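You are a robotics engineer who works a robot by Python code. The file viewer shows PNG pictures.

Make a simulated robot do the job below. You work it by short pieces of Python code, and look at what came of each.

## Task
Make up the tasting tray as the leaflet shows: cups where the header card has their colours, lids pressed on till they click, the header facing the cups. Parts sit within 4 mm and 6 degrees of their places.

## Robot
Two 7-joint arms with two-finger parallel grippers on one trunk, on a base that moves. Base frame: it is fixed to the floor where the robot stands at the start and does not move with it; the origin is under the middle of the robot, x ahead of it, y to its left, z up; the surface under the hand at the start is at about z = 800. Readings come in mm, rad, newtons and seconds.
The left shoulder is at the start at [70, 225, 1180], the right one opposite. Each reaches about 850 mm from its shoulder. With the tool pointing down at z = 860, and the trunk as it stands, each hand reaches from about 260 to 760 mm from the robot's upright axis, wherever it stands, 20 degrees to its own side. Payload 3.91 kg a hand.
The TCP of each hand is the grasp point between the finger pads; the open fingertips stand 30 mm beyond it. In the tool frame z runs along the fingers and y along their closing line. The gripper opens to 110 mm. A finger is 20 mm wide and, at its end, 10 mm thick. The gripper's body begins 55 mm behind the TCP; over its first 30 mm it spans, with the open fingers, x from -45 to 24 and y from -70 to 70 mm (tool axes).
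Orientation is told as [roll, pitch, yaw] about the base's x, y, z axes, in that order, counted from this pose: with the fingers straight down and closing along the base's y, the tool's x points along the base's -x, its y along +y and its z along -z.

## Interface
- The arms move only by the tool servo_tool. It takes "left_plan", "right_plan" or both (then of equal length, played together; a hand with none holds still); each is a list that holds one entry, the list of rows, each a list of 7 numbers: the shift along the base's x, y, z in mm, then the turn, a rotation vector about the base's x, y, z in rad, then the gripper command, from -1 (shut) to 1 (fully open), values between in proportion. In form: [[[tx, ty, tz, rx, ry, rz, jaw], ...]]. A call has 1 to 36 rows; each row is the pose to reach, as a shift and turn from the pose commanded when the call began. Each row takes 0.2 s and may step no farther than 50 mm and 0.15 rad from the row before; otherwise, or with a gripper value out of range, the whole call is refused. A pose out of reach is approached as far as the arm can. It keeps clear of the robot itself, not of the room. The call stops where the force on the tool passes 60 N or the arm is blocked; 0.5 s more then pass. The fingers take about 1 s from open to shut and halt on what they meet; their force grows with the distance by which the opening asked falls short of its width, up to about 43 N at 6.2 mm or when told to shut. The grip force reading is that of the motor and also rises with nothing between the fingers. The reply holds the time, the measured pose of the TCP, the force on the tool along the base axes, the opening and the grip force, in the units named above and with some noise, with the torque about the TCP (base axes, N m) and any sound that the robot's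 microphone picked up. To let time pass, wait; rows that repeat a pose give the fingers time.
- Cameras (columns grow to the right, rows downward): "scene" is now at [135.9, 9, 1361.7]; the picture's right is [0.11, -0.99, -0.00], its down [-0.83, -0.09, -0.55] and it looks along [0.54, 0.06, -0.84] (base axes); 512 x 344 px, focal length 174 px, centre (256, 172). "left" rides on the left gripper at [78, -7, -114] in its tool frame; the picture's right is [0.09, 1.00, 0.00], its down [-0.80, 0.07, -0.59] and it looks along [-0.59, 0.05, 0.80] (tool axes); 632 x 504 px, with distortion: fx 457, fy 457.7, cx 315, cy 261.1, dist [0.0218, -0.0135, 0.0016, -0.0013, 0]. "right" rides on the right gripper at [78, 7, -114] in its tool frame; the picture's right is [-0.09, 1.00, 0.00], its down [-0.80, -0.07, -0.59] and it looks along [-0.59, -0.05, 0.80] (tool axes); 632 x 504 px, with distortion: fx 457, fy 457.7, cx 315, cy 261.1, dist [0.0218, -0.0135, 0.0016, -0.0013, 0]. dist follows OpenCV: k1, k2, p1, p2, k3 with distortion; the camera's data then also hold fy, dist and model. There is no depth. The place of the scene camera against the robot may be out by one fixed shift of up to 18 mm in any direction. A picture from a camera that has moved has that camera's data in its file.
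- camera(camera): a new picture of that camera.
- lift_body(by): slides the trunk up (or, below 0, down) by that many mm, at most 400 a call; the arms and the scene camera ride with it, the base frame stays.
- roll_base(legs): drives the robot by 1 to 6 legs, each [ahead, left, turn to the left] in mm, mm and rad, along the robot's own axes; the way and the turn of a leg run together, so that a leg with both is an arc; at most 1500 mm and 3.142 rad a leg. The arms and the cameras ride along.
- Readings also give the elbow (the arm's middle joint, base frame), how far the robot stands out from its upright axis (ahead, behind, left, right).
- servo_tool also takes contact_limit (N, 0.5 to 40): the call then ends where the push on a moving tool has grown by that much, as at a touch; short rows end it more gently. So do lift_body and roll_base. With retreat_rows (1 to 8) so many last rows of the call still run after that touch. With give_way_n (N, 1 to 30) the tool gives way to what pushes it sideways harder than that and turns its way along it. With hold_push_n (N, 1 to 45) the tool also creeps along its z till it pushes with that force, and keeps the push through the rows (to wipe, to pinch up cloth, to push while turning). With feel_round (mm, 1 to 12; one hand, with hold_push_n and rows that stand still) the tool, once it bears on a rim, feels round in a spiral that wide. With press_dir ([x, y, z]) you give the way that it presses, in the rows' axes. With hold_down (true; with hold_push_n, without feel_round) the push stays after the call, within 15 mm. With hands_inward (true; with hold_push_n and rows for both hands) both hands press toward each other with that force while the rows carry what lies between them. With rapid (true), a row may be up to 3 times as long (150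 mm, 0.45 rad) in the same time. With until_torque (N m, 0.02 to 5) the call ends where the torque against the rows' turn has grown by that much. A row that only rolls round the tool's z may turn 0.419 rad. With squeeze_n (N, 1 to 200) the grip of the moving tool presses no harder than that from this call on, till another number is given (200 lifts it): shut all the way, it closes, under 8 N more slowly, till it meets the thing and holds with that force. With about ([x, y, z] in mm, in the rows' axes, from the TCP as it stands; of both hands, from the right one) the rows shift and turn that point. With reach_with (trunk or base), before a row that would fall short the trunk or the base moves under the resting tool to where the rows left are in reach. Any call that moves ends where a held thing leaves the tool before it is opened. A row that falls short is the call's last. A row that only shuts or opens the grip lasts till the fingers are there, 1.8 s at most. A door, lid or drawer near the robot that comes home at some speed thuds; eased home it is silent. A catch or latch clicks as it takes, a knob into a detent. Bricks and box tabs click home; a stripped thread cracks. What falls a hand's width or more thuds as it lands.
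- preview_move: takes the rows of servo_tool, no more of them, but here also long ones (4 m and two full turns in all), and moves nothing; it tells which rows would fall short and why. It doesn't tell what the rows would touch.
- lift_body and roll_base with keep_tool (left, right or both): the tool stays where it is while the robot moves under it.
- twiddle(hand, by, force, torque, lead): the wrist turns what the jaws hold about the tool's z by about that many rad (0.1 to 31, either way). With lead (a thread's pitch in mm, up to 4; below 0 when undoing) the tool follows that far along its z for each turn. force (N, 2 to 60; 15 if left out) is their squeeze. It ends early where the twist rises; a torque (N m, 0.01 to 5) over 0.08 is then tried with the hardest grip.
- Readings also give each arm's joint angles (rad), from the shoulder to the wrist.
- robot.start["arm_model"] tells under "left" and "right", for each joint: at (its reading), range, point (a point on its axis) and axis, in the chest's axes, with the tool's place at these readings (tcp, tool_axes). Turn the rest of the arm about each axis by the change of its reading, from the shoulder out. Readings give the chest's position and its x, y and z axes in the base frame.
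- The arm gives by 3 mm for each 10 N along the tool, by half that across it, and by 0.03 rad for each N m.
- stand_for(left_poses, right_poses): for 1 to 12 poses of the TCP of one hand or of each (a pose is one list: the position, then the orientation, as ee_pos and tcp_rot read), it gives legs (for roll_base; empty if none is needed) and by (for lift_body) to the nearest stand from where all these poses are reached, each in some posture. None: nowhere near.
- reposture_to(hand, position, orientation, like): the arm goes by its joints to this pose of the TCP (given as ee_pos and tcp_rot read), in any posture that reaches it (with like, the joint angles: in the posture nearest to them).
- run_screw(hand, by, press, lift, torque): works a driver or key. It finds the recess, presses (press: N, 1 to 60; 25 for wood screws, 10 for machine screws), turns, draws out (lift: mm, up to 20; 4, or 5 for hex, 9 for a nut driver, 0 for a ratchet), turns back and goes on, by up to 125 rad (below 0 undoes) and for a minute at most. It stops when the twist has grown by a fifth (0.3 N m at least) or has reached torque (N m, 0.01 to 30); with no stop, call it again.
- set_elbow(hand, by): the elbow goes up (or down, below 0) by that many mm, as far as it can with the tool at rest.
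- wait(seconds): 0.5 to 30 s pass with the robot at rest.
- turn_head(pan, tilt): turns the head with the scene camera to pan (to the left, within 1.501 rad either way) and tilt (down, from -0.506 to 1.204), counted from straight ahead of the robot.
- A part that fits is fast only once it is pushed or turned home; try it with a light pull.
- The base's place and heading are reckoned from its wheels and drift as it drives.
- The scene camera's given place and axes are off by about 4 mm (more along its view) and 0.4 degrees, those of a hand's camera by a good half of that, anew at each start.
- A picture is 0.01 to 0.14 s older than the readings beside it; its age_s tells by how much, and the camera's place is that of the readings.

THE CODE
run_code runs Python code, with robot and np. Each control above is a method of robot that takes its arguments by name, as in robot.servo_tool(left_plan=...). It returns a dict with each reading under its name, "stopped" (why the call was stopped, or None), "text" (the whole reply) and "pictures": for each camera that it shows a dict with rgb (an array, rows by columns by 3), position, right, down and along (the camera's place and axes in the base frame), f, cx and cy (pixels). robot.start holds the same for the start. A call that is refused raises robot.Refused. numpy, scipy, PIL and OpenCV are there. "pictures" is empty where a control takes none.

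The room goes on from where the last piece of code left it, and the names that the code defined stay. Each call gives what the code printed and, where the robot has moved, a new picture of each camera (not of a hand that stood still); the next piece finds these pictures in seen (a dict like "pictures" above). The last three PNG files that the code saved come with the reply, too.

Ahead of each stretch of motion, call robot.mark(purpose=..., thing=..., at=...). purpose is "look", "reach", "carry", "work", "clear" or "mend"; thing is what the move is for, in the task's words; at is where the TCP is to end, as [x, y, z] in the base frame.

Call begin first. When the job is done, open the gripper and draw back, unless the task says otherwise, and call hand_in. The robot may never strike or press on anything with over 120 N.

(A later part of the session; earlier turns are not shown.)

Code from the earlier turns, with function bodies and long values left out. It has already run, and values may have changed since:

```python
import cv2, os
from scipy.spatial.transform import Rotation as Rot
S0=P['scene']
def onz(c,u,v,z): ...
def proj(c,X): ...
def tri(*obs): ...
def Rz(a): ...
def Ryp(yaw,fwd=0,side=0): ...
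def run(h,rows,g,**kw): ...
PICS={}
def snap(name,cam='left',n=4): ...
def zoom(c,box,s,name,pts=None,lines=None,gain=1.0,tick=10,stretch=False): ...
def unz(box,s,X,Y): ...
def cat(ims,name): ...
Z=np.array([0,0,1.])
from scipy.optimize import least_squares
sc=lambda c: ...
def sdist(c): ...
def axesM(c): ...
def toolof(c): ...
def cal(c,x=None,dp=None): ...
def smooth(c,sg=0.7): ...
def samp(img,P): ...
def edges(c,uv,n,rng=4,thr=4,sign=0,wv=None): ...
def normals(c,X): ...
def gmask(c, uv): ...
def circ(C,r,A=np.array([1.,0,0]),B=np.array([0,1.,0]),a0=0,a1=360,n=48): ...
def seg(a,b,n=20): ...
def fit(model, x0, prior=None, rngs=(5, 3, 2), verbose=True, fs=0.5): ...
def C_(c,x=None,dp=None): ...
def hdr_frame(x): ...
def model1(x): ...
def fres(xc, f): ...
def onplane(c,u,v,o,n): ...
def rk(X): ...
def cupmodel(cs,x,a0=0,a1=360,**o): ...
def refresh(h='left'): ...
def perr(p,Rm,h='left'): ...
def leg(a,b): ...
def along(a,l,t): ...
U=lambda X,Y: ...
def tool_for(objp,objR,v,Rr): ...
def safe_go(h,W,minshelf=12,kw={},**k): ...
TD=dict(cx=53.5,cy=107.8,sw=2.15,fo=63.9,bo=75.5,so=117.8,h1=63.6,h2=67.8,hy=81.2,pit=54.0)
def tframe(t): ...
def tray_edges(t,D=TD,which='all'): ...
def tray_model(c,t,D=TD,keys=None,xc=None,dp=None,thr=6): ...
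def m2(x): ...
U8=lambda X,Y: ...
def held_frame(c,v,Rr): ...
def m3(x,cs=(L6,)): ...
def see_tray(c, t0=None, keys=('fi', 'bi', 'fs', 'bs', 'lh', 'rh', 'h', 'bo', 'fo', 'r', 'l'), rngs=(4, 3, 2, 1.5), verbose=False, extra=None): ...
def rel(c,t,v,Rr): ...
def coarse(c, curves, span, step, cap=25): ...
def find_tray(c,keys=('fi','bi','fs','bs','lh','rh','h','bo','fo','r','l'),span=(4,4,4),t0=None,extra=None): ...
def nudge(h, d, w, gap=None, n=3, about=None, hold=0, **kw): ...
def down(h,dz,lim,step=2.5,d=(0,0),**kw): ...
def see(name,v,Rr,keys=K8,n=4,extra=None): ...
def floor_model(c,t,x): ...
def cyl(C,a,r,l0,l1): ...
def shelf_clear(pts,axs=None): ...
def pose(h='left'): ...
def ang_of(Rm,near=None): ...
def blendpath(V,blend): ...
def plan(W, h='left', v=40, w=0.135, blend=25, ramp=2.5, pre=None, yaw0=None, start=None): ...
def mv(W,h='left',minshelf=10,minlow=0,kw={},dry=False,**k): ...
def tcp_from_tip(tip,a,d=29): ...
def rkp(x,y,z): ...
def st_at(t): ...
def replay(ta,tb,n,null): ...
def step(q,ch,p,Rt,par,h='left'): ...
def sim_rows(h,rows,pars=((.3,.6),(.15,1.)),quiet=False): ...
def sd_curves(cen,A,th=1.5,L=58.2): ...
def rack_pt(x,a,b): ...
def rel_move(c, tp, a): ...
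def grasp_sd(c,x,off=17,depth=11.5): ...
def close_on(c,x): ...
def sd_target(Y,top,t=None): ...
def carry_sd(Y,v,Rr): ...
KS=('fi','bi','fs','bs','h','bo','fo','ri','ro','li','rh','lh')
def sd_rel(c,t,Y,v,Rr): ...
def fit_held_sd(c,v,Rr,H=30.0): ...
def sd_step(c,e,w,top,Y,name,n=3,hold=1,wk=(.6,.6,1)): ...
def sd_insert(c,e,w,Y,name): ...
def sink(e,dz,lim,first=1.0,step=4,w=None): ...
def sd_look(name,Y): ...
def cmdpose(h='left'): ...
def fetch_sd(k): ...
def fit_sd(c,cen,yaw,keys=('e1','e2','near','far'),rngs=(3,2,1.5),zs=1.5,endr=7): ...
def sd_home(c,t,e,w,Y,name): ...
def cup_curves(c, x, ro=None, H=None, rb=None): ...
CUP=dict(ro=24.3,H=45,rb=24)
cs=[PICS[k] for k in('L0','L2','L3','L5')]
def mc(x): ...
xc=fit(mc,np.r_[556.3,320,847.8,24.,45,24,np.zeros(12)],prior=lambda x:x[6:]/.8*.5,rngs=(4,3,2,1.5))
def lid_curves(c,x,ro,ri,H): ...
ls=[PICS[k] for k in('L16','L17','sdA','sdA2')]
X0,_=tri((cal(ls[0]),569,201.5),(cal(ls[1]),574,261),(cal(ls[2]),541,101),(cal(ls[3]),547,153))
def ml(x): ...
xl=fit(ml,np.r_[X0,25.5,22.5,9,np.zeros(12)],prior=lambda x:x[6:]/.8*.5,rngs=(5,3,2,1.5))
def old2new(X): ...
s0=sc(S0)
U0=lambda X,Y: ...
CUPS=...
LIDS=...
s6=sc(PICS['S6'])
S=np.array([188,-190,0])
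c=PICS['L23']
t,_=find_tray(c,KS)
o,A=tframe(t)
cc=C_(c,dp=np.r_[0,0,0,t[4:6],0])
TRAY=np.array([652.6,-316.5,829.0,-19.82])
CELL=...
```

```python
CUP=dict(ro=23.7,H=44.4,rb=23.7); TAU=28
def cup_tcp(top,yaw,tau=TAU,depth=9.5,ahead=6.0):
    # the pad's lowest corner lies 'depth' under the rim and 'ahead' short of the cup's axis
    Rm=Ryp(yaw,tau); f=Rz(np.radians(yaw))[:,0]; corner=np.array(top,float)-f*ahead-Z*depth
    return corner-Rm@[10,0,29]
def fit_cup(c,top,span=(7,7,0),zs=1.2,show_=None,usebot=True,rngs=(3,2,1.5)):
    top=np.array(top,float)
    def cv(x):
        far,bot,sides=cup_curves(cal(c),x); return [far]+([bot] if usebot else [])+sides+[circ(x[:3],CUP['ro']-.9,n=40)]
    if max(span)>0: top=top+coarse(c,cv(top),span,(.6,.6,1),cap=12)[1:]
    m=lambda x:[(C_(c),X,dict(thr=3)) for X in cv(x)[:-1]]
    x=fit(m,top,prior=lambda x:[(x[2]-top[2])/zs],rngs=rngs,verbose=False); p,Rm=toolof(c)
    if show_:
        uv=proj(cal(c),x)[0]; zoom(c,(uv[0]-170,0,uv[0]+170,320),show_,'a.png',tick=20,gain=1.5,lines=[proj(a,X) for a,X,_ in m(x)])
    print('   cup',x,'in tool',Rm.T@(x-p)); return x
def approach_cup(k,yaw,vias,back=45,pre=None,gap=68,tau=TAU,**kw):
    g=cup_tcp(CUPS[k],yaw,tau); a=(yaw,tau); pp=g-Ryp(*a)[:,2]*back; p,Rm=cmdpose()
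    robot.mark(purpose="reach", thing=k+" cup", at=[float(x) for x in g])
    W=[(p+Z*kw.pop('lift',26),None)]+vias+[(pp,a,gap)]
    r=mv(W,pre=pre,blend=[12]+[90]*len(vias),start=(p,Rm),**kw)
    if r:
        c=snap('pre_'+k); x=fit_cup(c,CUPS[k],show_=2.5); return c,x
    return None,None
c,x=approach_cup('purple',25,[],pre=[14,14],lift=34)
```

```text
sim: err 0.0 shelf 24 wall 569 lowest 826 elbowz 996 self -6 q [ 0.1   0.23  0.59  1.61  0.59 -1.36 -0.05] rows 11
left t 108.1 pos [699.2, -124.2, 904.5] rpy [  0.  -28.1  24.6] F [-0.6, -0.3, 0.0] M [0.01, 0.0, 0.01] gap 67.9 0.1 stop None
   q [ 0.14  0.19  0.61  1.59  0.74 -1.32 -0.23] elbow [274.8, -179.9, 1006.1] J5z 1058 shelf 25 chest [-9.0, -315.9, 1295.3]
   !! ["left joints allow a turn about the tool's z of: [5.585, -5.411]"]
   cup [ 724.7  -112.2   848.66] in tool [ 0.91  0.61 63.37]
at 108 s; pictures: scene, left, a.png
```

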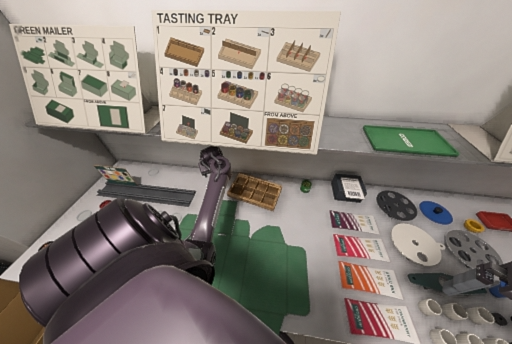

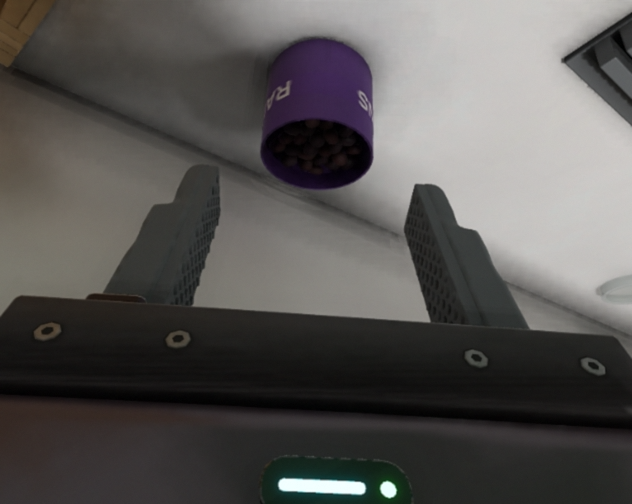

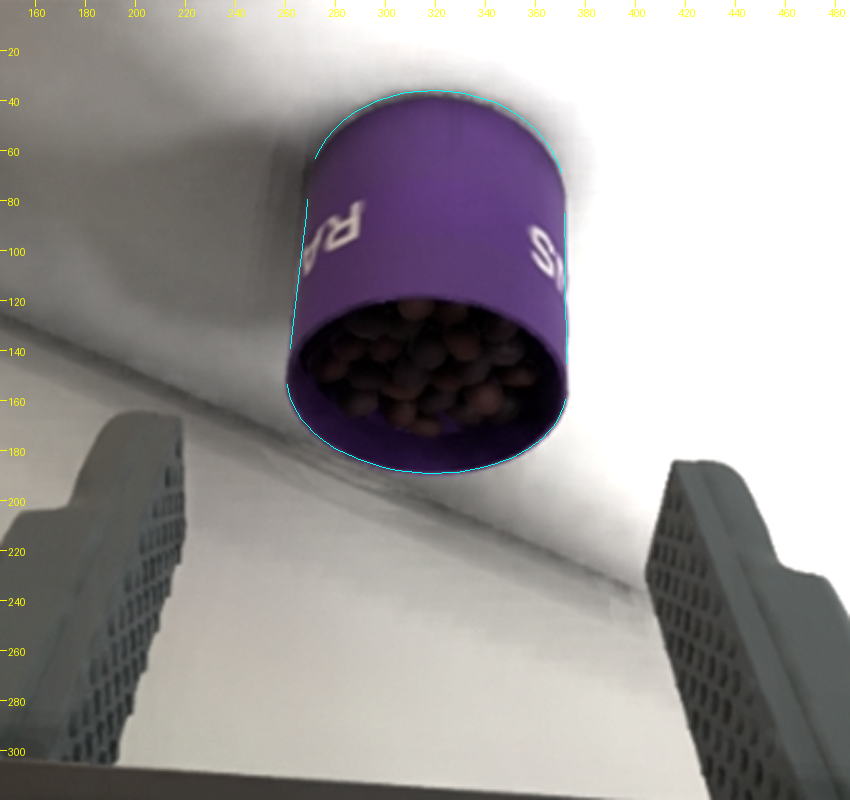

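```python
def on_level(c,x,z):
    o=cal(c)['position']; return o+(x-o)*(z-o[2])/(x[2]-o[2])
def grip(sq,d=(0,0,0),n=5):
    return run('left',[[*map(float,d),0,0,0,-1]]*n,0,squeeze_n=sq)
def take_cup(c,x,yaw,tau=TAU,sq=12):
    g,a=rel_move(c,cup_tcp(x,yaw,tau),(yaw,tau)); p,_=pose()
    r=mv([(g-Ryp(*a)[:,2]*22,a),(g,a,60)],v=16,blend=10)
    if r: return grip(sq,n=2)
r=take_cup(c,on_level(c,x,847.3),25)
c=snap('held_purple','left',6); zoom(c,(170,0,470,320),3.5,'a.png',tick=20,gain=2)
```

```text
sim: err 0.0 shelf 30 wall 558 lowest 836 elbowz 1005 self 66 q [ 0.18  0.19  0.68  1.45  0.52 -1.21 -0.07] rows 6
left t 109.6 pos [716.8, -115.6, 868.8] rpy [ -0.2 -28.3  25.2] F [-0.7, -0.1, 0.3] M [0.01, 0.0, -0.02] gap 59.7 0.0 stop None
   q [ 0.23  0.15  0.7   1.44  0.62 -1.18 -0.21] elbow [286.8, -197.7, 1009.2] J5z 1032 shelf 61 chest [-9.0, -316.0, 1295.3]
   !! ["left joints allow a turn about the tool's z of: [5.411, -5.411]"]
left t 111.4 pos [716.3, -116.0, 868.0] rpy [  0.2 -28.1  25.1] F [0.7, -0.3, 0.1] M [0.0, -0.02, -0.01] gap 47.6 10.0 stop None
   q [ 0.22  0.16  0.7   1.44  0.63 -1.19 -0.21] elbow [285.5, -199.8, 1011.7] J5z 1031 shelf 62 chest [-8.9, -316.0, 1295.3]
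   !! ["left joints allow a turn about the tool's z of: [5.411, -5.411]"]
at 111 s; pictures: scene, left, a.png
```

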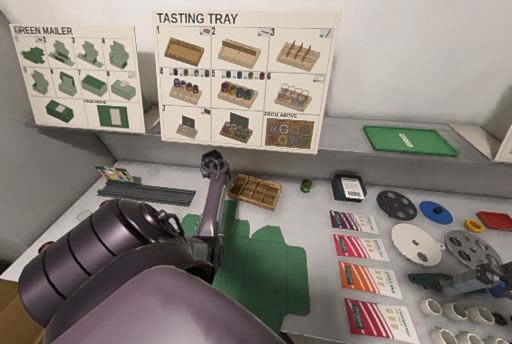

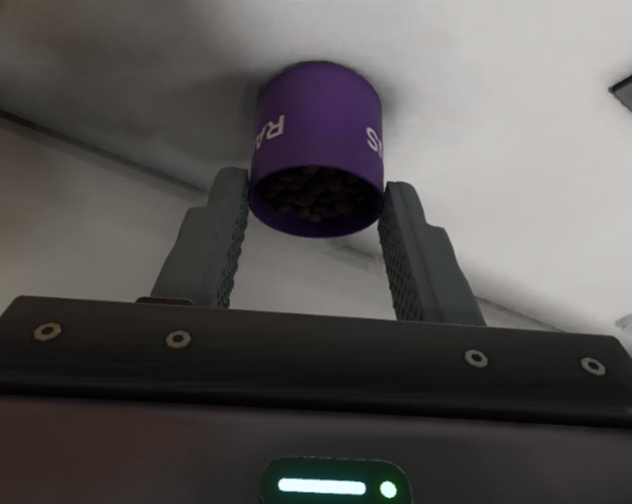

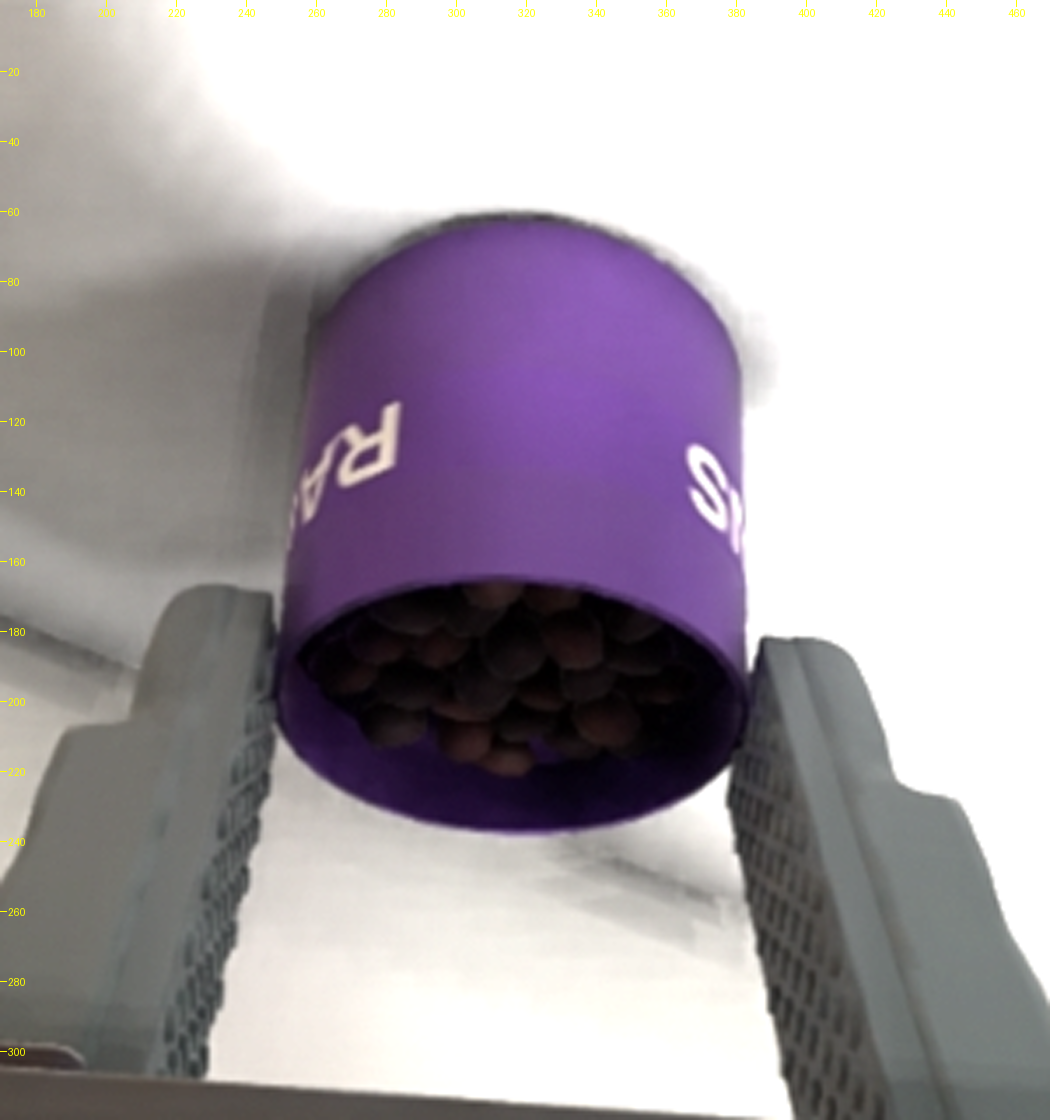

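```python
CUP=dict(ro=24.0,H=43.5,rb=24.0)
def mh(x):
    far,bot,sides=cup_curves(cal(c),x[:3],H=x[3]); return [(C_(c),X,dict(thr=3,mask=False)) for X in [far[5:-5],bot]+[s[3:] for s in sides]]
p,Rm=toolof(c); x0=p+Rm@[1,0,20]; xx=fit(mh,[*x0,43],rngs=(8,4,2,1.5)); print(xx,Rm.T@(xx[:3]-p),'corner',p+Rm@[10,0,29])
zoom(c,(200,40,440,260),4,'a.png',tick=20,gain=2,lines=[proj(a,X) for a,X,_ in mh(xx)])
c_=c; c=PICS['pre_purple']; x2=fit(mh,[*x,43],rngs=(4,2,1.5)); print(x2); c=c_
```

```text
n [30, 17, 7, 4] 
rms [0.18 0.79 0.47 0.73]
[ 724.99 -111.54  848.27   43.8 ] [ 1.   -0.05 21.87] corner [ 720.81 -113.42  837.74]
n [30, 18, 7, 5] 
rms [0.19 0.55 0.43 0.82]
[ 725.32 -111.95  847.92   42.77]
at 111 s; pictures: a.png
```

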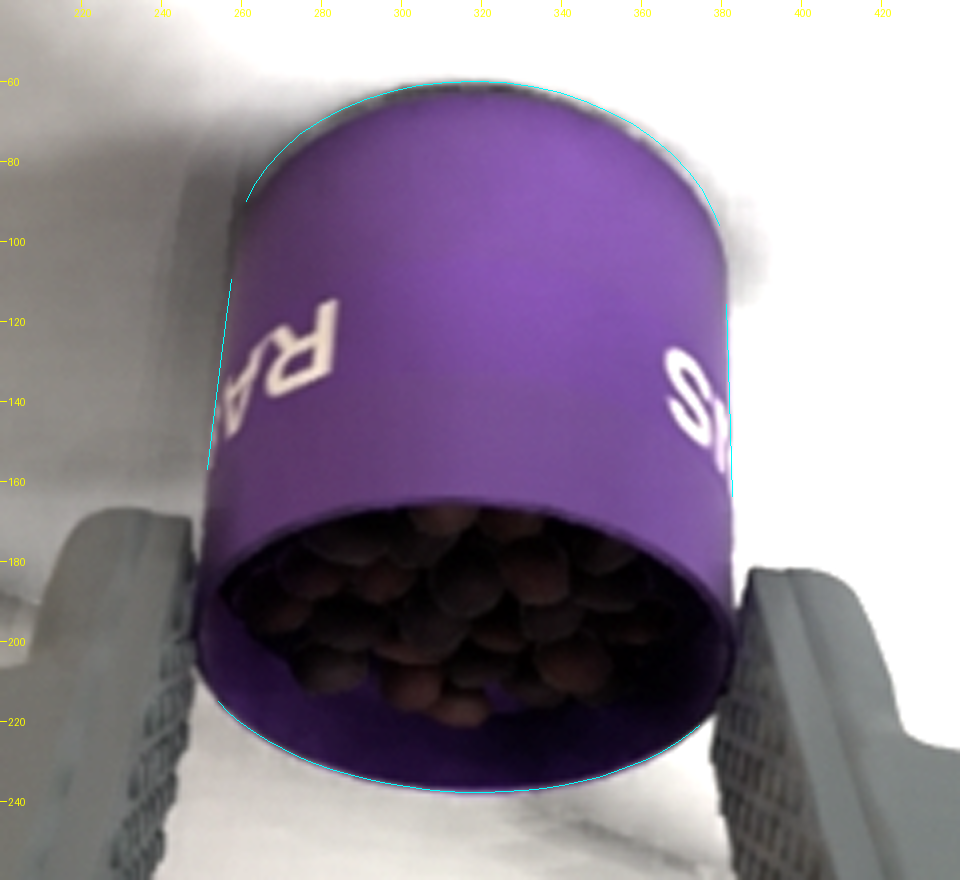

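```python
CUP=dict(ro=24.0,H=43.3,rb=24.0); PLACED=[]
def cell_top(k,t=None,dz=0):
    o,A=tframe(TRAY if t is None else t); return o+A@[*CELL[k],24+dz]
def add_mask(c,cyls):
    gmask(c,np.zeros((1,2)))
    for top,r,H in cyls:
        P_=proj(cal(c),np.vstack([circ(top,r,n=24),circ(np.array(top)-Z*H,r,n=24)])); cv2.fillConvexPoly(c['mask'],cv2.convexHull(np.clip(P_,-3000,3000).astype(np.int32)),1)
def mask_dividers(c):
    o,A=tframe(TRAY); gmask(c,np.zeros((1,2)))
    for B in [[[x,y,z] for x in(-2.5,2.5) for y in(-114,114) for z in(1,13)]]+[[[x,Y+y,z] for x in(-59,59) for y in(-2.5,2.5) for z in(1,13)] for Y in(-54,0,54)]:
        X=o+np.array(B)@A.T
        if ((X-c['position'])@c['along']).min()>20: cv2.fillConvexPoly(c['mask'],cv2.convexHull(np.clip(proj(cal(c),X),-3000,3000).astype(np.int32)),1)
def carry_cup(k,cv_,yaw,vias,lift=45,tau=TAU,hov=38,**kw):
    Rm=Ryp(yaw,tau); tp=cell_top(k,dz=hov)-Rm@cv_; p,_=pose()
    robot.mark(purpose="carry", thing=k+" cup", at=[float(x) for x in tp-Z*hov])
    return mv([(p+Z*lift,None)]+vias+[(tp,(yaw,tau))],blend=[14]+[70]*len(vias),**kw)
KC=('fi','bi','h','bo','fo','ri','ro','li','lo','rh','lh')
def look_cup(k,cv_,name,show_=True):
    c=snap(name,'left',5); p,Rm=toolof(c); x=fit_cup(c,p+Rm@cv_,span=(0,0,0),zs=.5)
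    add_mask(c,[(x,26,45)]+[(cell_top(j),26,44) for j in PLACED]); mask_dividers(c)
    t,m=find_tray(c,KC,span=(3.5,3.5,2.4)); o,A=tframe(t); Rc=Rot.from_rotvec([t[4]/1000,t[5]/1000,0]).as_matrix()
    e=A.T@(p+Rc@(x-p)-o)-[*CELL[k],24]; print('   tray',t,'cup off',e)
    if show_:
        far,bot,sides=cup_curves(cal(c),x); zoom(c,(0,0,632,320),2.4,'a.png',tick=20,gain=1.6,lines=[proj(a,X) for a,X,_ in m(t) if ((X-c['position'])@c['along']).min()>20]+[proj(cal(c),X) for X in [far,bot]+sides])
    return c,t,e
CV=Rm.T@(xx[:3]-p); YA=TRAY[3]+45; YB=TRAY[3]-45
r=carry_cup('purple',CV,YA,[],lift=43,v=30)
if r: c,t,e=look_cup('purple',CV,'hov_purple')
```

```text
sim: err 0.0 shelf 22 wall 559 lowest 842 elbowz 1009 self 67 q [ 0.14  0.36  0.13  1.57  0.71 -1.46  0.3 ] rows 9
left t 113.6 pos [696.9, -253.7, 908.6] rpy [ -0.3 -28.   25.5] F [0.8, 0.7, -0.9] M [0.0, 0.0, -0.01] gap 47.6 10.1 stop None
   q [ 0.21  0.3   0.13  1.51  1.02 -1.41 -0.03] elbow [310.4, -172.2, 1019.6] J5z 1056 shelf 20 chest [-8.9, -316.4, 1295.3]
   !! ["left joints allow a turn about the tool's z of: [5.585, -3.84]"]
   cup [ 706.16 -251.36  887.46] in tool [ 0.4  -0.03 22.79]
   tray [ 659.02 -321.38  829.28  -19.87   -0.01   -0.  ] cup off [-6.48  0.87 34.18]
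at 114 s; pictures: scene, left, a.png
```

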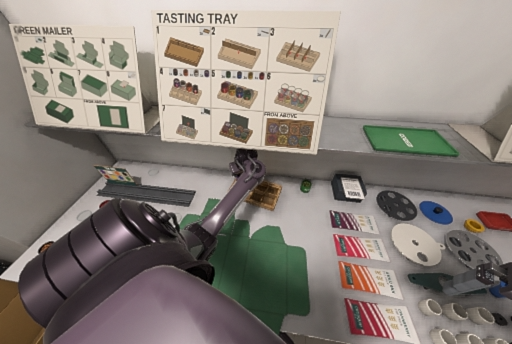

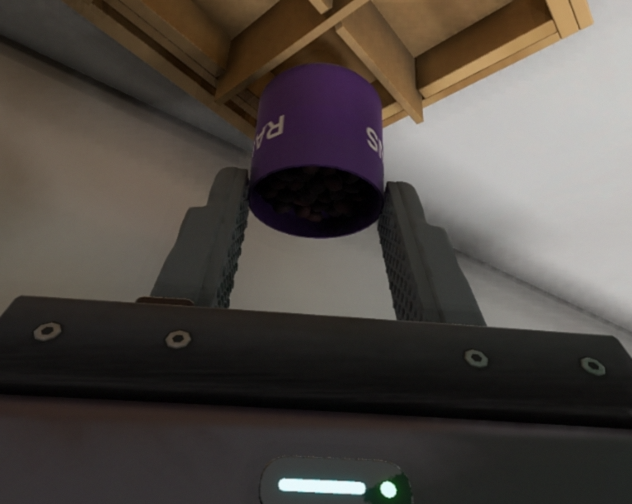

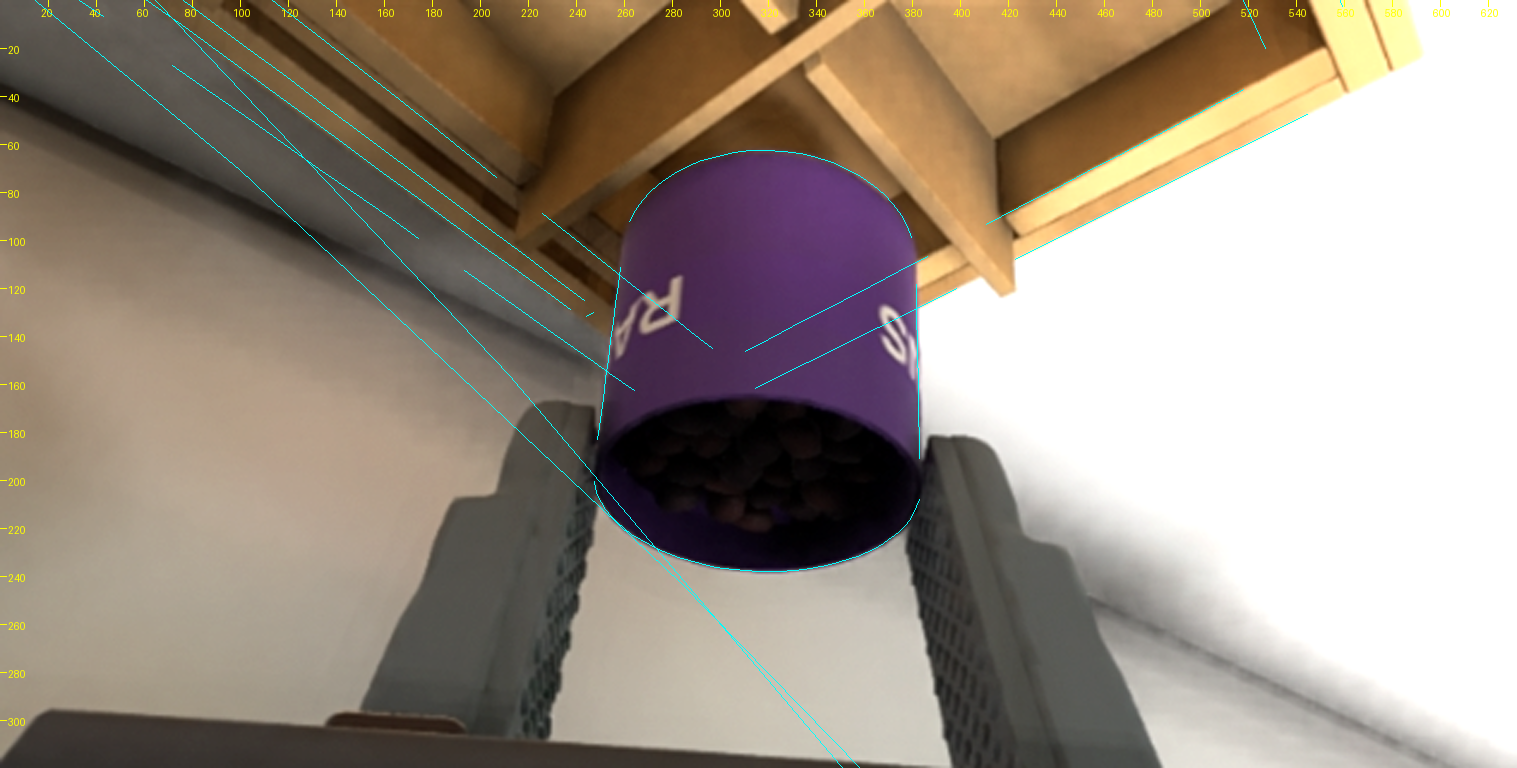

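```python
def proj(c,X):
    X=np.atleast_2d(np.array(X,float))-c['position']; Y=X@np.array([c['right'],c['down'],c['along']]).T; zz=np.maximum(Y[:,2],1.); x=Y[:,0]/zz; y=Y[:,1]/zz
    if 'dist' in c:
        k1,k2,p1,p2,k3=c['dist']; r2=np.minimum(x*x+y*y,1.2); f=1+k1*r2+k2*r2*r2; xc=np.clip(x,-1,1); yc=np.clip(y,-1,1)
        x,y=x*f+2*p1*xc*yc+p2*(r2+2*xc*xc), y*f+p1*(r2+2*yc*yc)+2*p2*xc*yc
    return np.c_[c['cx']+c['f']*x, c['cy']+c.get('fy',c['f'])*y]
def fit(model,x0,prior=None,rngs=(5,3,2),verbose=True,fs=0.5):
    x=np.array(x0,float)
    for rng in rngs:
        E=[]
        for c,X,o in model(x):
            uv,n=normals(c,X); o=dict(o); usemask=o.pop('mask',True); vis=o.pop('vis',True); rr=min(rng,o.pop('maxr',99)); e,ok=edges(c.get('src',c),uv,n,rr,**o); ok&=vis
            if usemask: ok&=~gmask(c.get('src',c),uv)
            E.append((e,n,ok))
        def res(x):
            R=[((proj(c,X)-e)*n).sum(1)[ok] for (c,X,o),(e,n,ok) in zip(model(x),E) if ok.any()]
            return np.concatenate(R+([prior(x)] if prior else []))
        s=least_squares(res,x,loss='soft_l1',f_scale=fs,x_scale='jac',max_nfev=30); x=s.x
    R=[((proj(c,X)-e)*n).sum(1)[ok] for (c,X,o),(e,n,ok) in zip(model(x),E)]
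    FITQ.update(n=sum(len(r) for r in R),med=float(np.median(np.abs(np.concatenate(R)))))
    if verbose: print('n',[len(r) for r in R],'\nrms',np.array([np.sqrt((r**2).mean()) if len(r) else 0 for r in R]))
    return x
FITQ={}
def full_edges(t):
    o,A=tframe(t); E={k:X for k,X in tray_edges(t).items() if k[1]!='s'}; f=lambda a,b,n=10:o+seg([*a,12.2],[*b,12.2],n)@A.T
    for s in(-1.5,1.5):
        for k in range(4): E['dl%d%.0f'%(k,s)]=f((s,(k-2)*54+6),(s,(k-2)*54+48))
        for Y in(-54,0,54):
            for a,b in((-56,-4),(4,56)): E['ds%d%d%.0f'%(Y,a,s)]=f((a,Y+s),(b,Y+s))
    return E
def visible(c,X,t,cyls):
    o,A=tframe(t); cam=cal(c)['position']; s=np.linspace(.004,.5,90)[None,:,None]; P_=X[:,None]+(cam-X)[:,None]*s; Q=(P_-o)@A
    hid=(Q[...,2]<11.8)&(((np.abs(Q[...,0])<2.6)&(np.abs(Q[...,1])<114))|((np.abs(Q[...,0])<59)&(np.abs(np.abs(np.abs(Q[...,1])-27)-27)<2.6)))
    for top,r,H in cyls: hid|=(np.linalg.norm(P_[...,:2]-top[:2],axis=2)<r)&(P_[...,2]<top[2]+1.5)&(P_[...,2]>top[2]-H-1)
    uv=proj(cal(c),X); return ~hid.any(1)&(uv[:,0]>4)&(uv[:,0]<627)&(uv[:,1]>4)&(uv[:,1]<330)&~gmask(c,uv)
def find_tray2(c,cyls,span=(3,3,2.4),t0=None):
    t0=np.array(TRAY if t0 is None else t0,float); E=full_edges(t0); V={k:visible(c,X,t0,cyls) for k,X in E.items()}; V={k:v for k,v in V.items() if v.sum()>=2}
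    b=coarse(c,[E[k][V[k]] for k in V],span,(.5,.5,.8),cap=10); t1=t0+[*b[1:],0]
    def m(x):
        cc=C_(c,dp=np.r_[0,0,0,x[4:6],0]); E=full_edges(x[:4]); return [(cc,E[k],dict(thr=3,vis=V[k])) for k in V]
    x=fit(m,np.r_[t1,0,0],prior=lambda x:np.r_[x[4:6]/1.5,(x[2]-t0[2])/1.5,(x[3]-t0[3])/.3],rngs=(2,1.5,1.5),verbose=False); return x,m
def draw(c,M,extra=(),s=2.4,gain=1.6,name='a.png',box=(0,0,632,320)):
    Ls=[proj(a,X[o['vis']] if 'vis' in o else X) for a,X,o in M]+[proj(cal(c),X) for X in extra]
    return zoom(c,box,s,name,tick=20,gain=gain,lines=[L for L in Ls if len(L)>1])
def look_cup(k,cv_,name,show_=True):
    c=snap(name,'left',5); p,Rm=toolof(c); x=fit_cup(c,p+Rm@cv_,span=(0,0,0),zs=.3)
    t,m=find_tray2(c,[(x,26,45)]+[(cell_top(j),26,44) for j in PLACED]); o,A=tframe(t); Rc=Rot.from_rotvec([t[4]/1000,t[5]/1000,0]).as_matrix()
    e=A.T@(p+Rc@(x-p)-o)-[*CELL[k],24]; print('   tray',t,FITQ,'cup off',e)
    if show_: far,bot,sides=cup_curves(cal(c),x); draw(c,m(t),[far,bot]+sides)
    return c,t,e
c,t,e=look_cup('purple',CV,'hov_purple')
```

```text
cup [ 706.13 -251.37  887.49] in tool [ 0.41 -0.03 22.76]
   tray [ 654.3  -317.56  827.28  -19.77    0.43    0.32] {'n': 92, 'med': 0.24525294333193848} cup off [-0.62 -1.17 36.21]
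at 114 s; pictures: a.png
```

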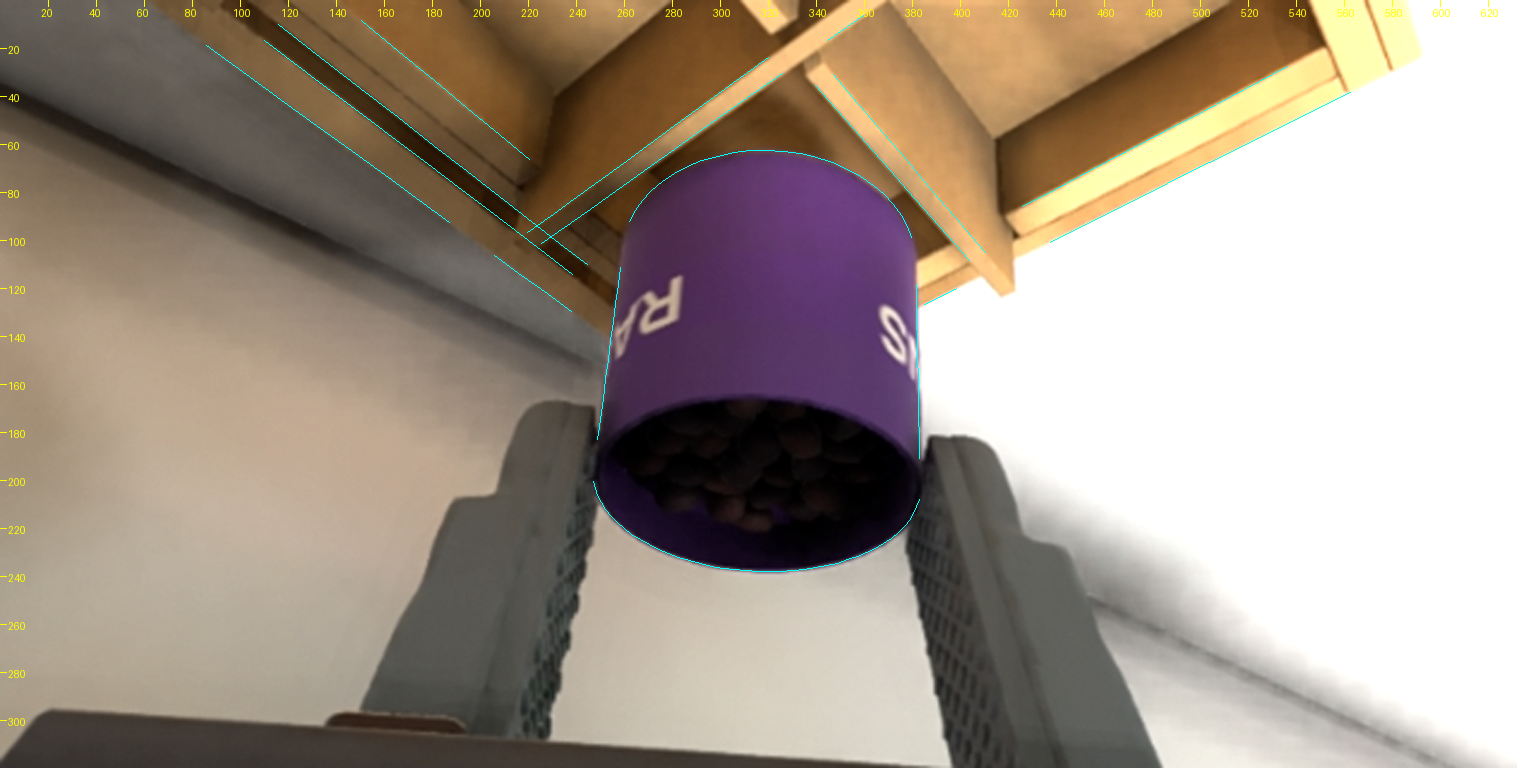

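```python
def lower_cup(k,c,t,e):
    global A
    A=tframe(t)[1]; aim=np.array([.4*np.sign(CELL[k][0]),.4*np.sign(CELL[k][1])*(abs(CELL[k][1])>50),0])
    r=sink(e-aim,e[2]+2.5,4,first=3,step=5)
    return look_cup(k,CV,'set_'+k)
c,t,e=lower_cup('purple',c,t,e)
```

```text
left t 116.4 pos [697.4, -252.4, 875.8] rpy [ -0.3 -27.8  25.4] F [-0.8, -2.0, -0.1] M [-0.08, 0.02, 0.01] gap 47.6 9.6 stop stopped in row 10 (left hand): the force on the tool changed by as much as was asked; the commanded pose now lies on the row's line, as far along as the tool got
   q [ 0.21  0.2   0.23  1.45  0.92 -1.28 -0.02] elbow [294.1, -195.3, 1014.4] J5z 1031 shelf 54 chest [-9.2, -317.4, 1294.2]
   !! ["left joints allow a turn about the tool's z of: [5.585, -2.967]", "stopped in row 10 (left hand): the force on the tool changed by as much as was asked; the commanded pose now lies on the row's line, as far along as the tool got"]
   cup [ 705.74 -249.52  856.92] in tool [ 1.31 -0.31 21.64]
   tray [ 653.59 -317.12  829.58  -19.73    3.27   -4.79] {'n': 118, 'med': 0.3922775840246878} cup off [-0.65  0.32  3.4 ]
at 116 s; pictures: scene, left, a.png
```

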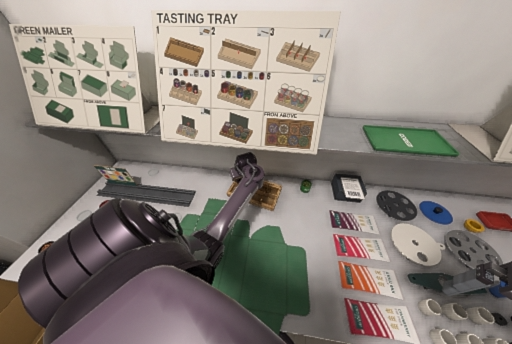

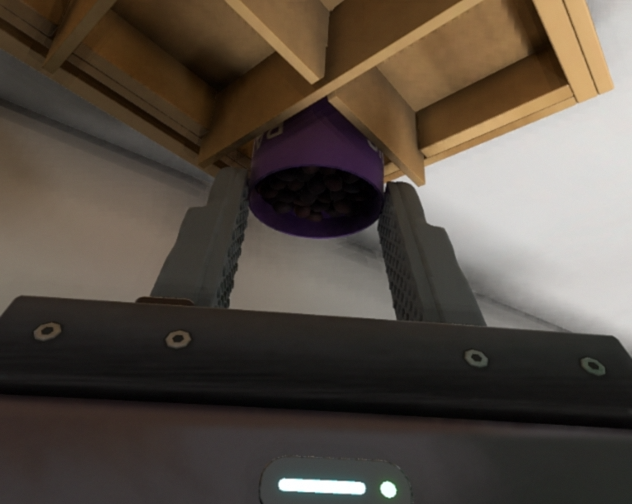

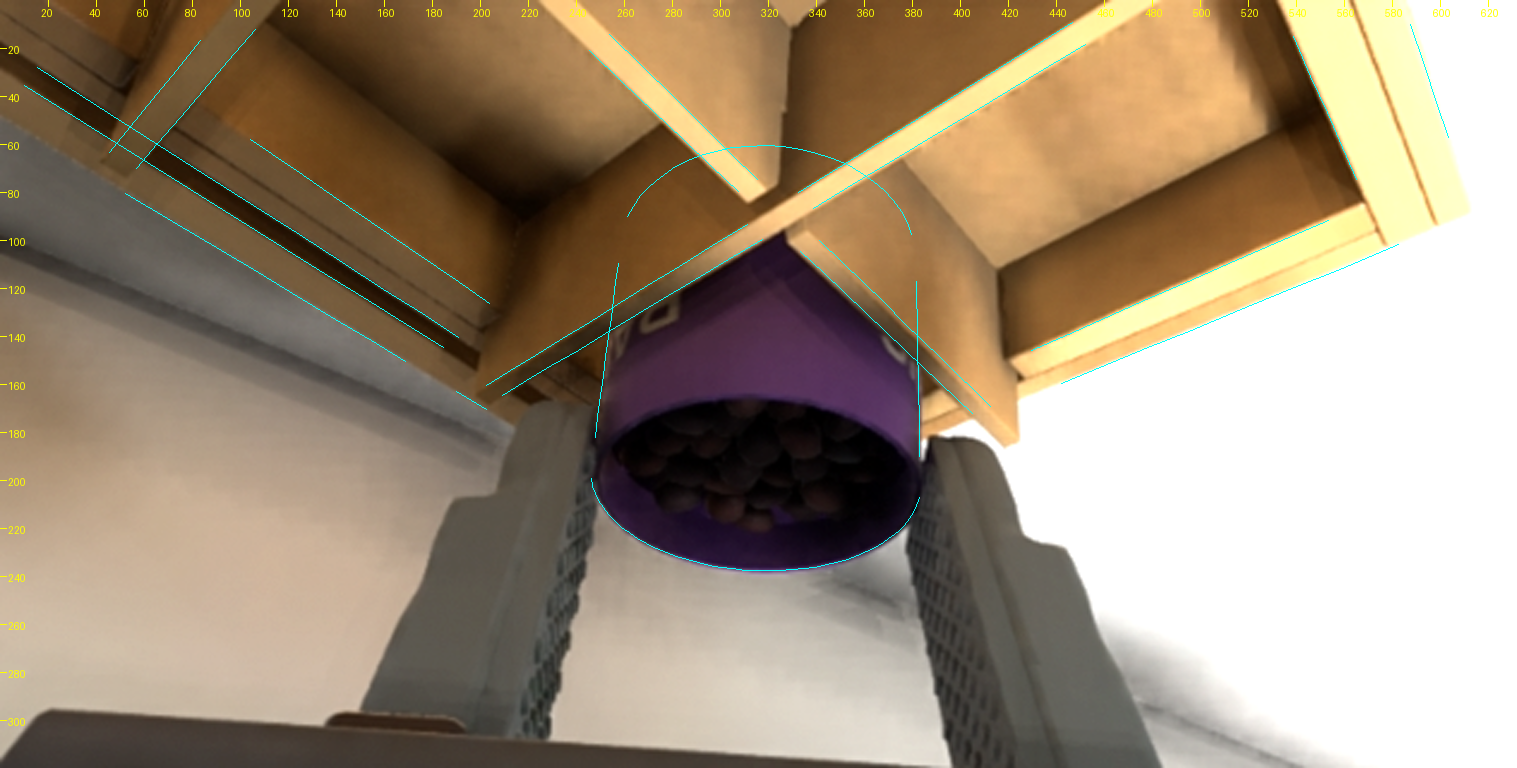

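```python
r=nudge('left',[0,-0.3,-3.0],[0,0,0],n=3,hold=2); c,t,e=look_cup('purple',CV,'set_purple2')
```

```text
left t 117.4 pos [697.5, -252.8, 875.6] rpy [ -0.5 -28.4  25.3] F [1.1, -0.4, 6.7] M [0.09, -0.04, 0.02] gap 47.6 9.8 stop None
   q [ 0.21  0.2   0.23  1.45  0.91 -1.27 -0.02] elbow [290.7, -196.7, 1009.8] J5z 1031 shelf 55 chest [-9.6, -317.3, 1294.6]
   !! ["left joints allow a turn about the tool's z of: [5.585, -2.967]"]
   cup [ 705.68 -249.91  856.12] in tool [ 1.11 -0.42 21.72]
   tray [ 653.03 -317.34  828.95  -19.63    1.6    -3.96] {'n': 125, 'med': 0.3382145835524801} cup off [-0.    0.25  3.21]
at 117 s; pictures: scene, a.png
```

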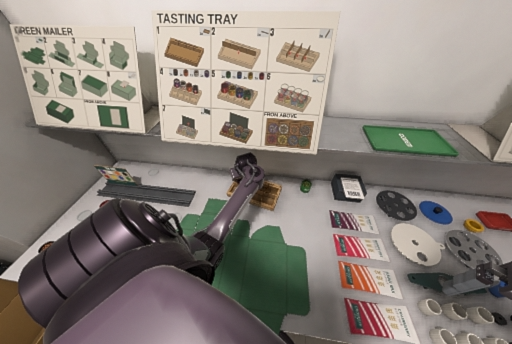

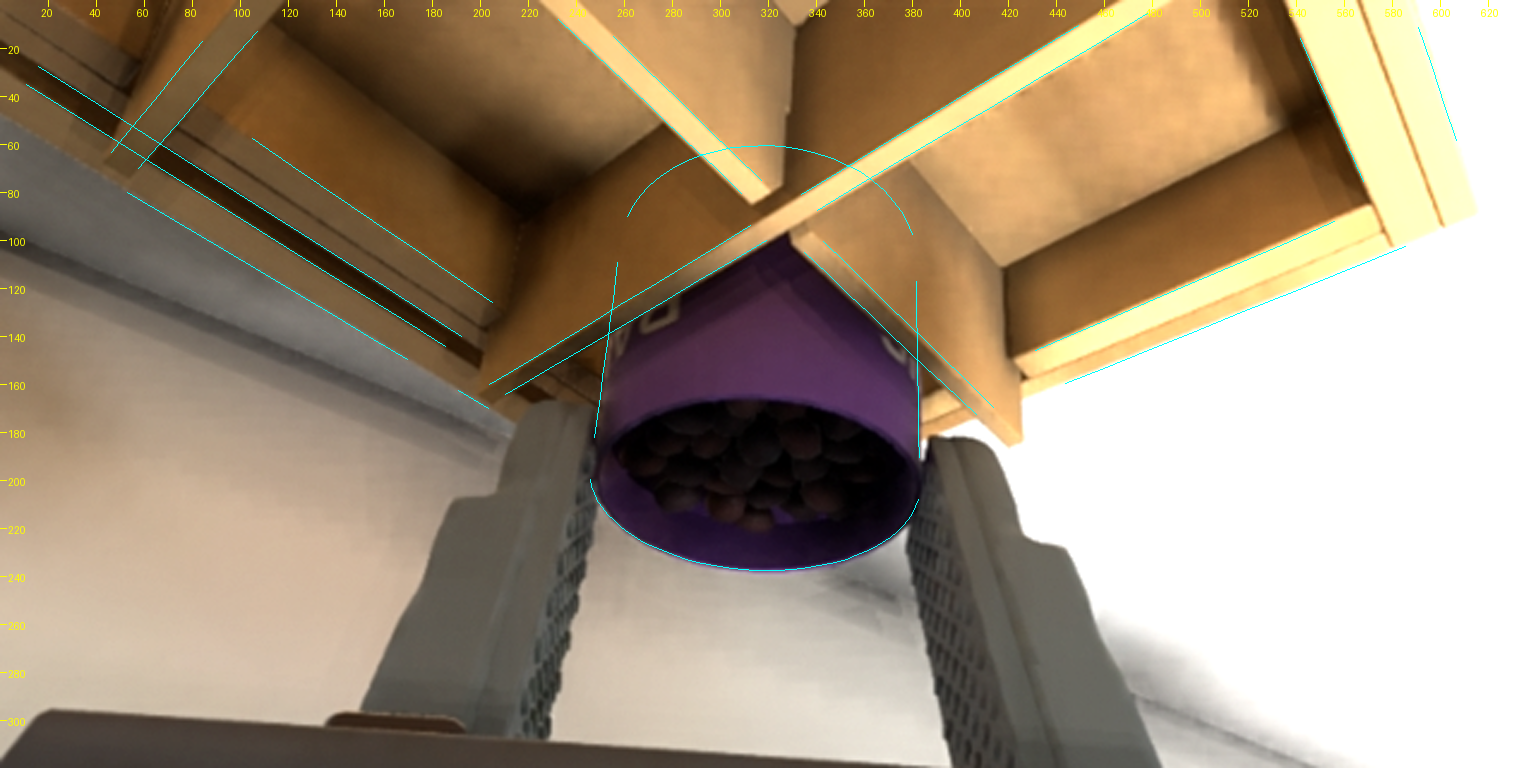

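```python
def cell_top(k,t=None,dz=0):
    o,A=tframe(TRAY if t is None else t); return o+A@[*CELL[k],27+dz]
def look_cup(k,cv_,name,show_=True,**kw):
    c=snap(name,'left',5); p,Rm=toolof(c); x=p+Rm@cv_
    if name.startswith('hov'): x=fit_cup(c,x,span=(0,0,0),zs=.3)
    t,m=find_tray2(c,[(x,26,48)]+[(cell_top(j),26,47) for j in PLACED],**kw); o,A=tframe(t); Rc=Rot.from_rotvec([t[4]/1000,t[5]/1000,0]).as_matrix()
    e=A.T@(p+Rc@(x-p)-o)-[*CELL[k],27]; print('   tray',t,FITQ,'cup off',e)
    if show_: far,bot,sides=cup_curves(cal(c),x); draw(c,m(t),[far,bot]+sides,s=2)
    return c,t,e
def tp_(X,Y,z): o,A=tframe(TRAY); return np.r_[(o+A@[X,Y,0])[:2],z]
PLACED.append('purple'); TRAY=np.array([653.1,-316.9,829.0,-19.75])
for k in CUPS: CUPS[k][2]=848
c,x=approach_cup('white',15,[([590,-130,905],(20,TAU),68)],pre=[53,53],lift=30)
```

```text
sim: err 0.0 shelf 27 wall 361 lowest 844 elbowz 993 self -52 q [ 0.53  0.04  2.12  2.03 -0.14 -1.6  -1.12] rows 17
left t 124.2 pos [421.3, 114.5, 909.0] rpy [  0.2 -27.4  15.1] F [-0.9, 0.6, -0.4] M [0.01, -0.01, 0.0] gap 67.6 0.2 stop None
   q [-0.86  0.03  1.42  1.94 -1.18 -0.58  1.15] elbow [34.9, -21.8, 1096.1] J5z 1125 shelf 255 chest [-9.7, -314.7, 1295.1]
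   !! ["left joints allow a turn about the tool's z of: [4.189, -1.92]"]
   cup [452.2  124.53 847.58] in tool [ 0.78  1.41 69.2 ]
at 124 s; pictures: scene, left, a.png
```

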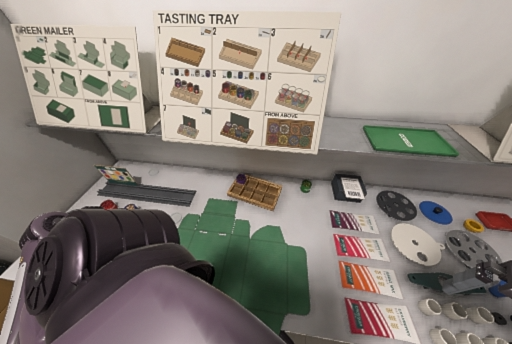

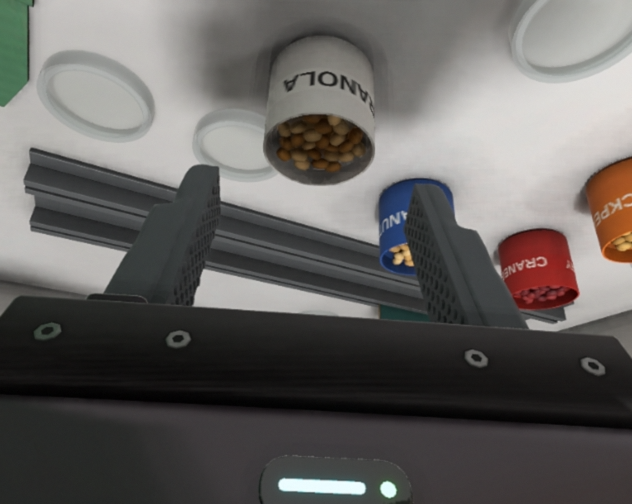

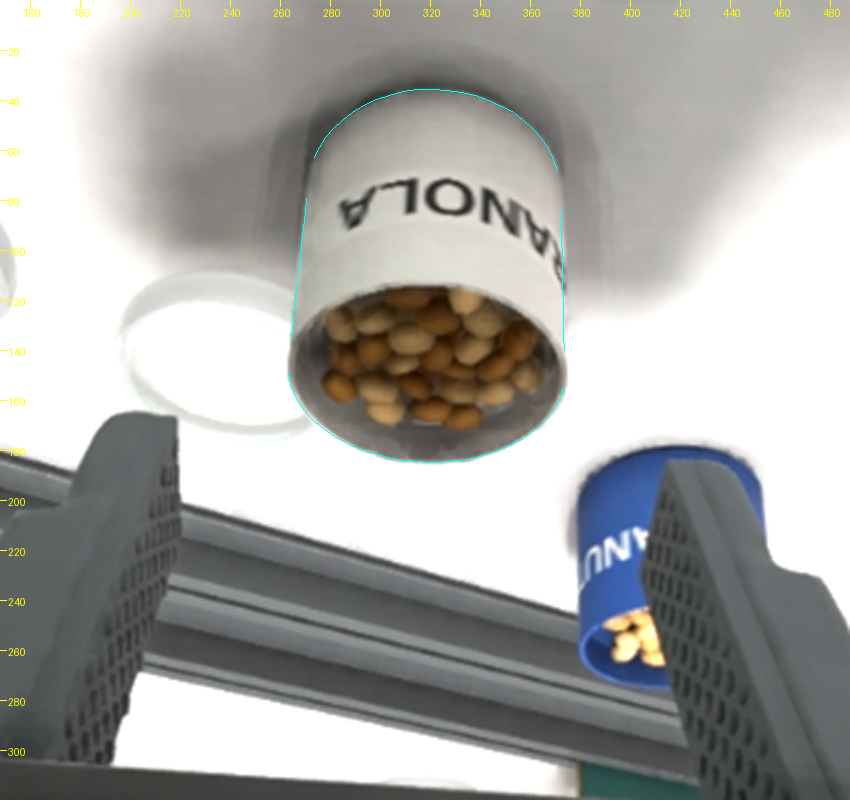

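```python
def held_cup(name):
    c=snap('held_'+name,'left',5); p,Rm=toolof(c); x=fit_cup(c,p+Rm@[.7,0,22.3],span=(2.4,2.4,0),zs=.8,rngs=(3,2,1.5),show_=2); return Rm.T@(x-p)
r=take_cup(c,x,15); CV=held_cup('white')
def vias_front(k,cv_,yaw,z=40):
    return (tp_(-85,CELL[k][1],856+z)-Ryp(yaw,TAU)@cv_,(yaw,TAU))
r=carry_cup('white',CV,YA,[vias_front('white',CV,YA)],lift=48,dry=True)
```

```text
sim: err 0.0 shelf 221 wall 352 lowest 837 elbowz 1072 self 45 q [-0.74  0.04  1.38  1.8  -1.07 -0.63  0.96] rows 6
left t 125.9 pos [440.5, 123.8, 866.4] rpy [  0.  -28.1  15. ] F [0.5, 0.1, 0.3] M [-0.01, 0.02, -0.01] gap 61.4 0.0 stop None
   q [-0.8   0.05  1.33  1.8  -1.02 -0.59  0.99] elbow [51.7, -24.8, 1082.0] J5z 1079 shelf 252 chest [-9.7, -314.6, 1295.1]
   !! ["left joints allow a turn about the tool's z of: [4.189, -6.283]"]
left t 127.8 pos [440.4, 123.8, 866.6] rpy [  0.2 -28.3  14.9] F [-0.2, 0.8, 1.6] M [0.04, -0.01, 0.03] gap 47.5 10.8 stop None
   q [-0.8   0.05  1.33  1.8  -1.02 -0.59  0.99] elbow [54.3, -25.0, 1084.1] J5z 1079 shelf 252 chest [-9.9, -314.7, 1295.1]
   !! ["left joints allow a turn about the tool's z of: [4.189, -6.283]"]
   cup [451.57 124.81 847.33] in tool [-0.46 -0.1  22.53]
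sim: err 0.0 shelf 5 wall 350 lowest 843 elbowz 1012 self 50 q [ 0.15  0.46  0.15  1.59 -0.56 -1.53  1.54] rows 17
NOT RUN every row is in reach 
 [0. 0. 0. 0. 0. 0. 0. 0. 0. 0. 0. 0. 0. 0. 0. 0. 0.] 
 [225. 213. 179. 164. 151. 138. 127. 117. 109.  95.  81.  66.  48.  32.  18.   7.   5.] 
 [843. 866. 883. 883. 883. 884. 884. 884. 884. 884. 884. 884. 884. 883. 883. 882. 882.]
at 128 s; pictures: scene, left, a.png
```

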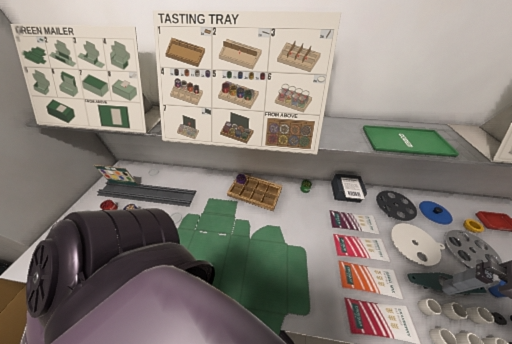

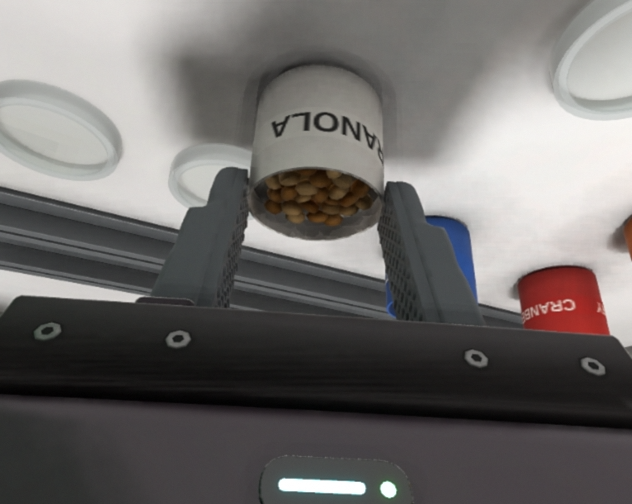

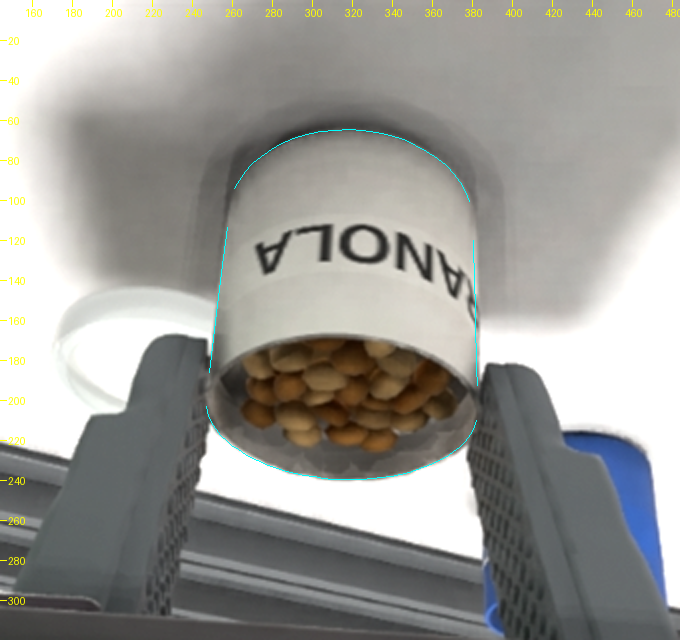

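```python
r=carry_cup('white',CV,YB,[vias_front('white',CV,YB)],lift=48,dry=True)
```

```text
sim: err 0.0 shelf -52 wall 350 lowest 843 elbowz 1081 self 50 q [ 0.19  1.12 -0.19  1.39 -1.09 -0.15  0.92] rows 17
NOT RUN every row is in reach 
 [0. 0. 0. 0. 0. 0. 0. 0. 0. 0. 0. 0. 0. 0. 0. 0. 0.] 
 [225. 213. 185. 179. 173. 164. 146. 121. 108.  85.  55.  24. -11. -40. -52. -52. -52.] 
 [843. 866. 883. 883. 883. 884. 884. 884. 884. 884. 884. 884. 884. 883. 883. 882. 882.]
at 128 s; pictures: scene
```

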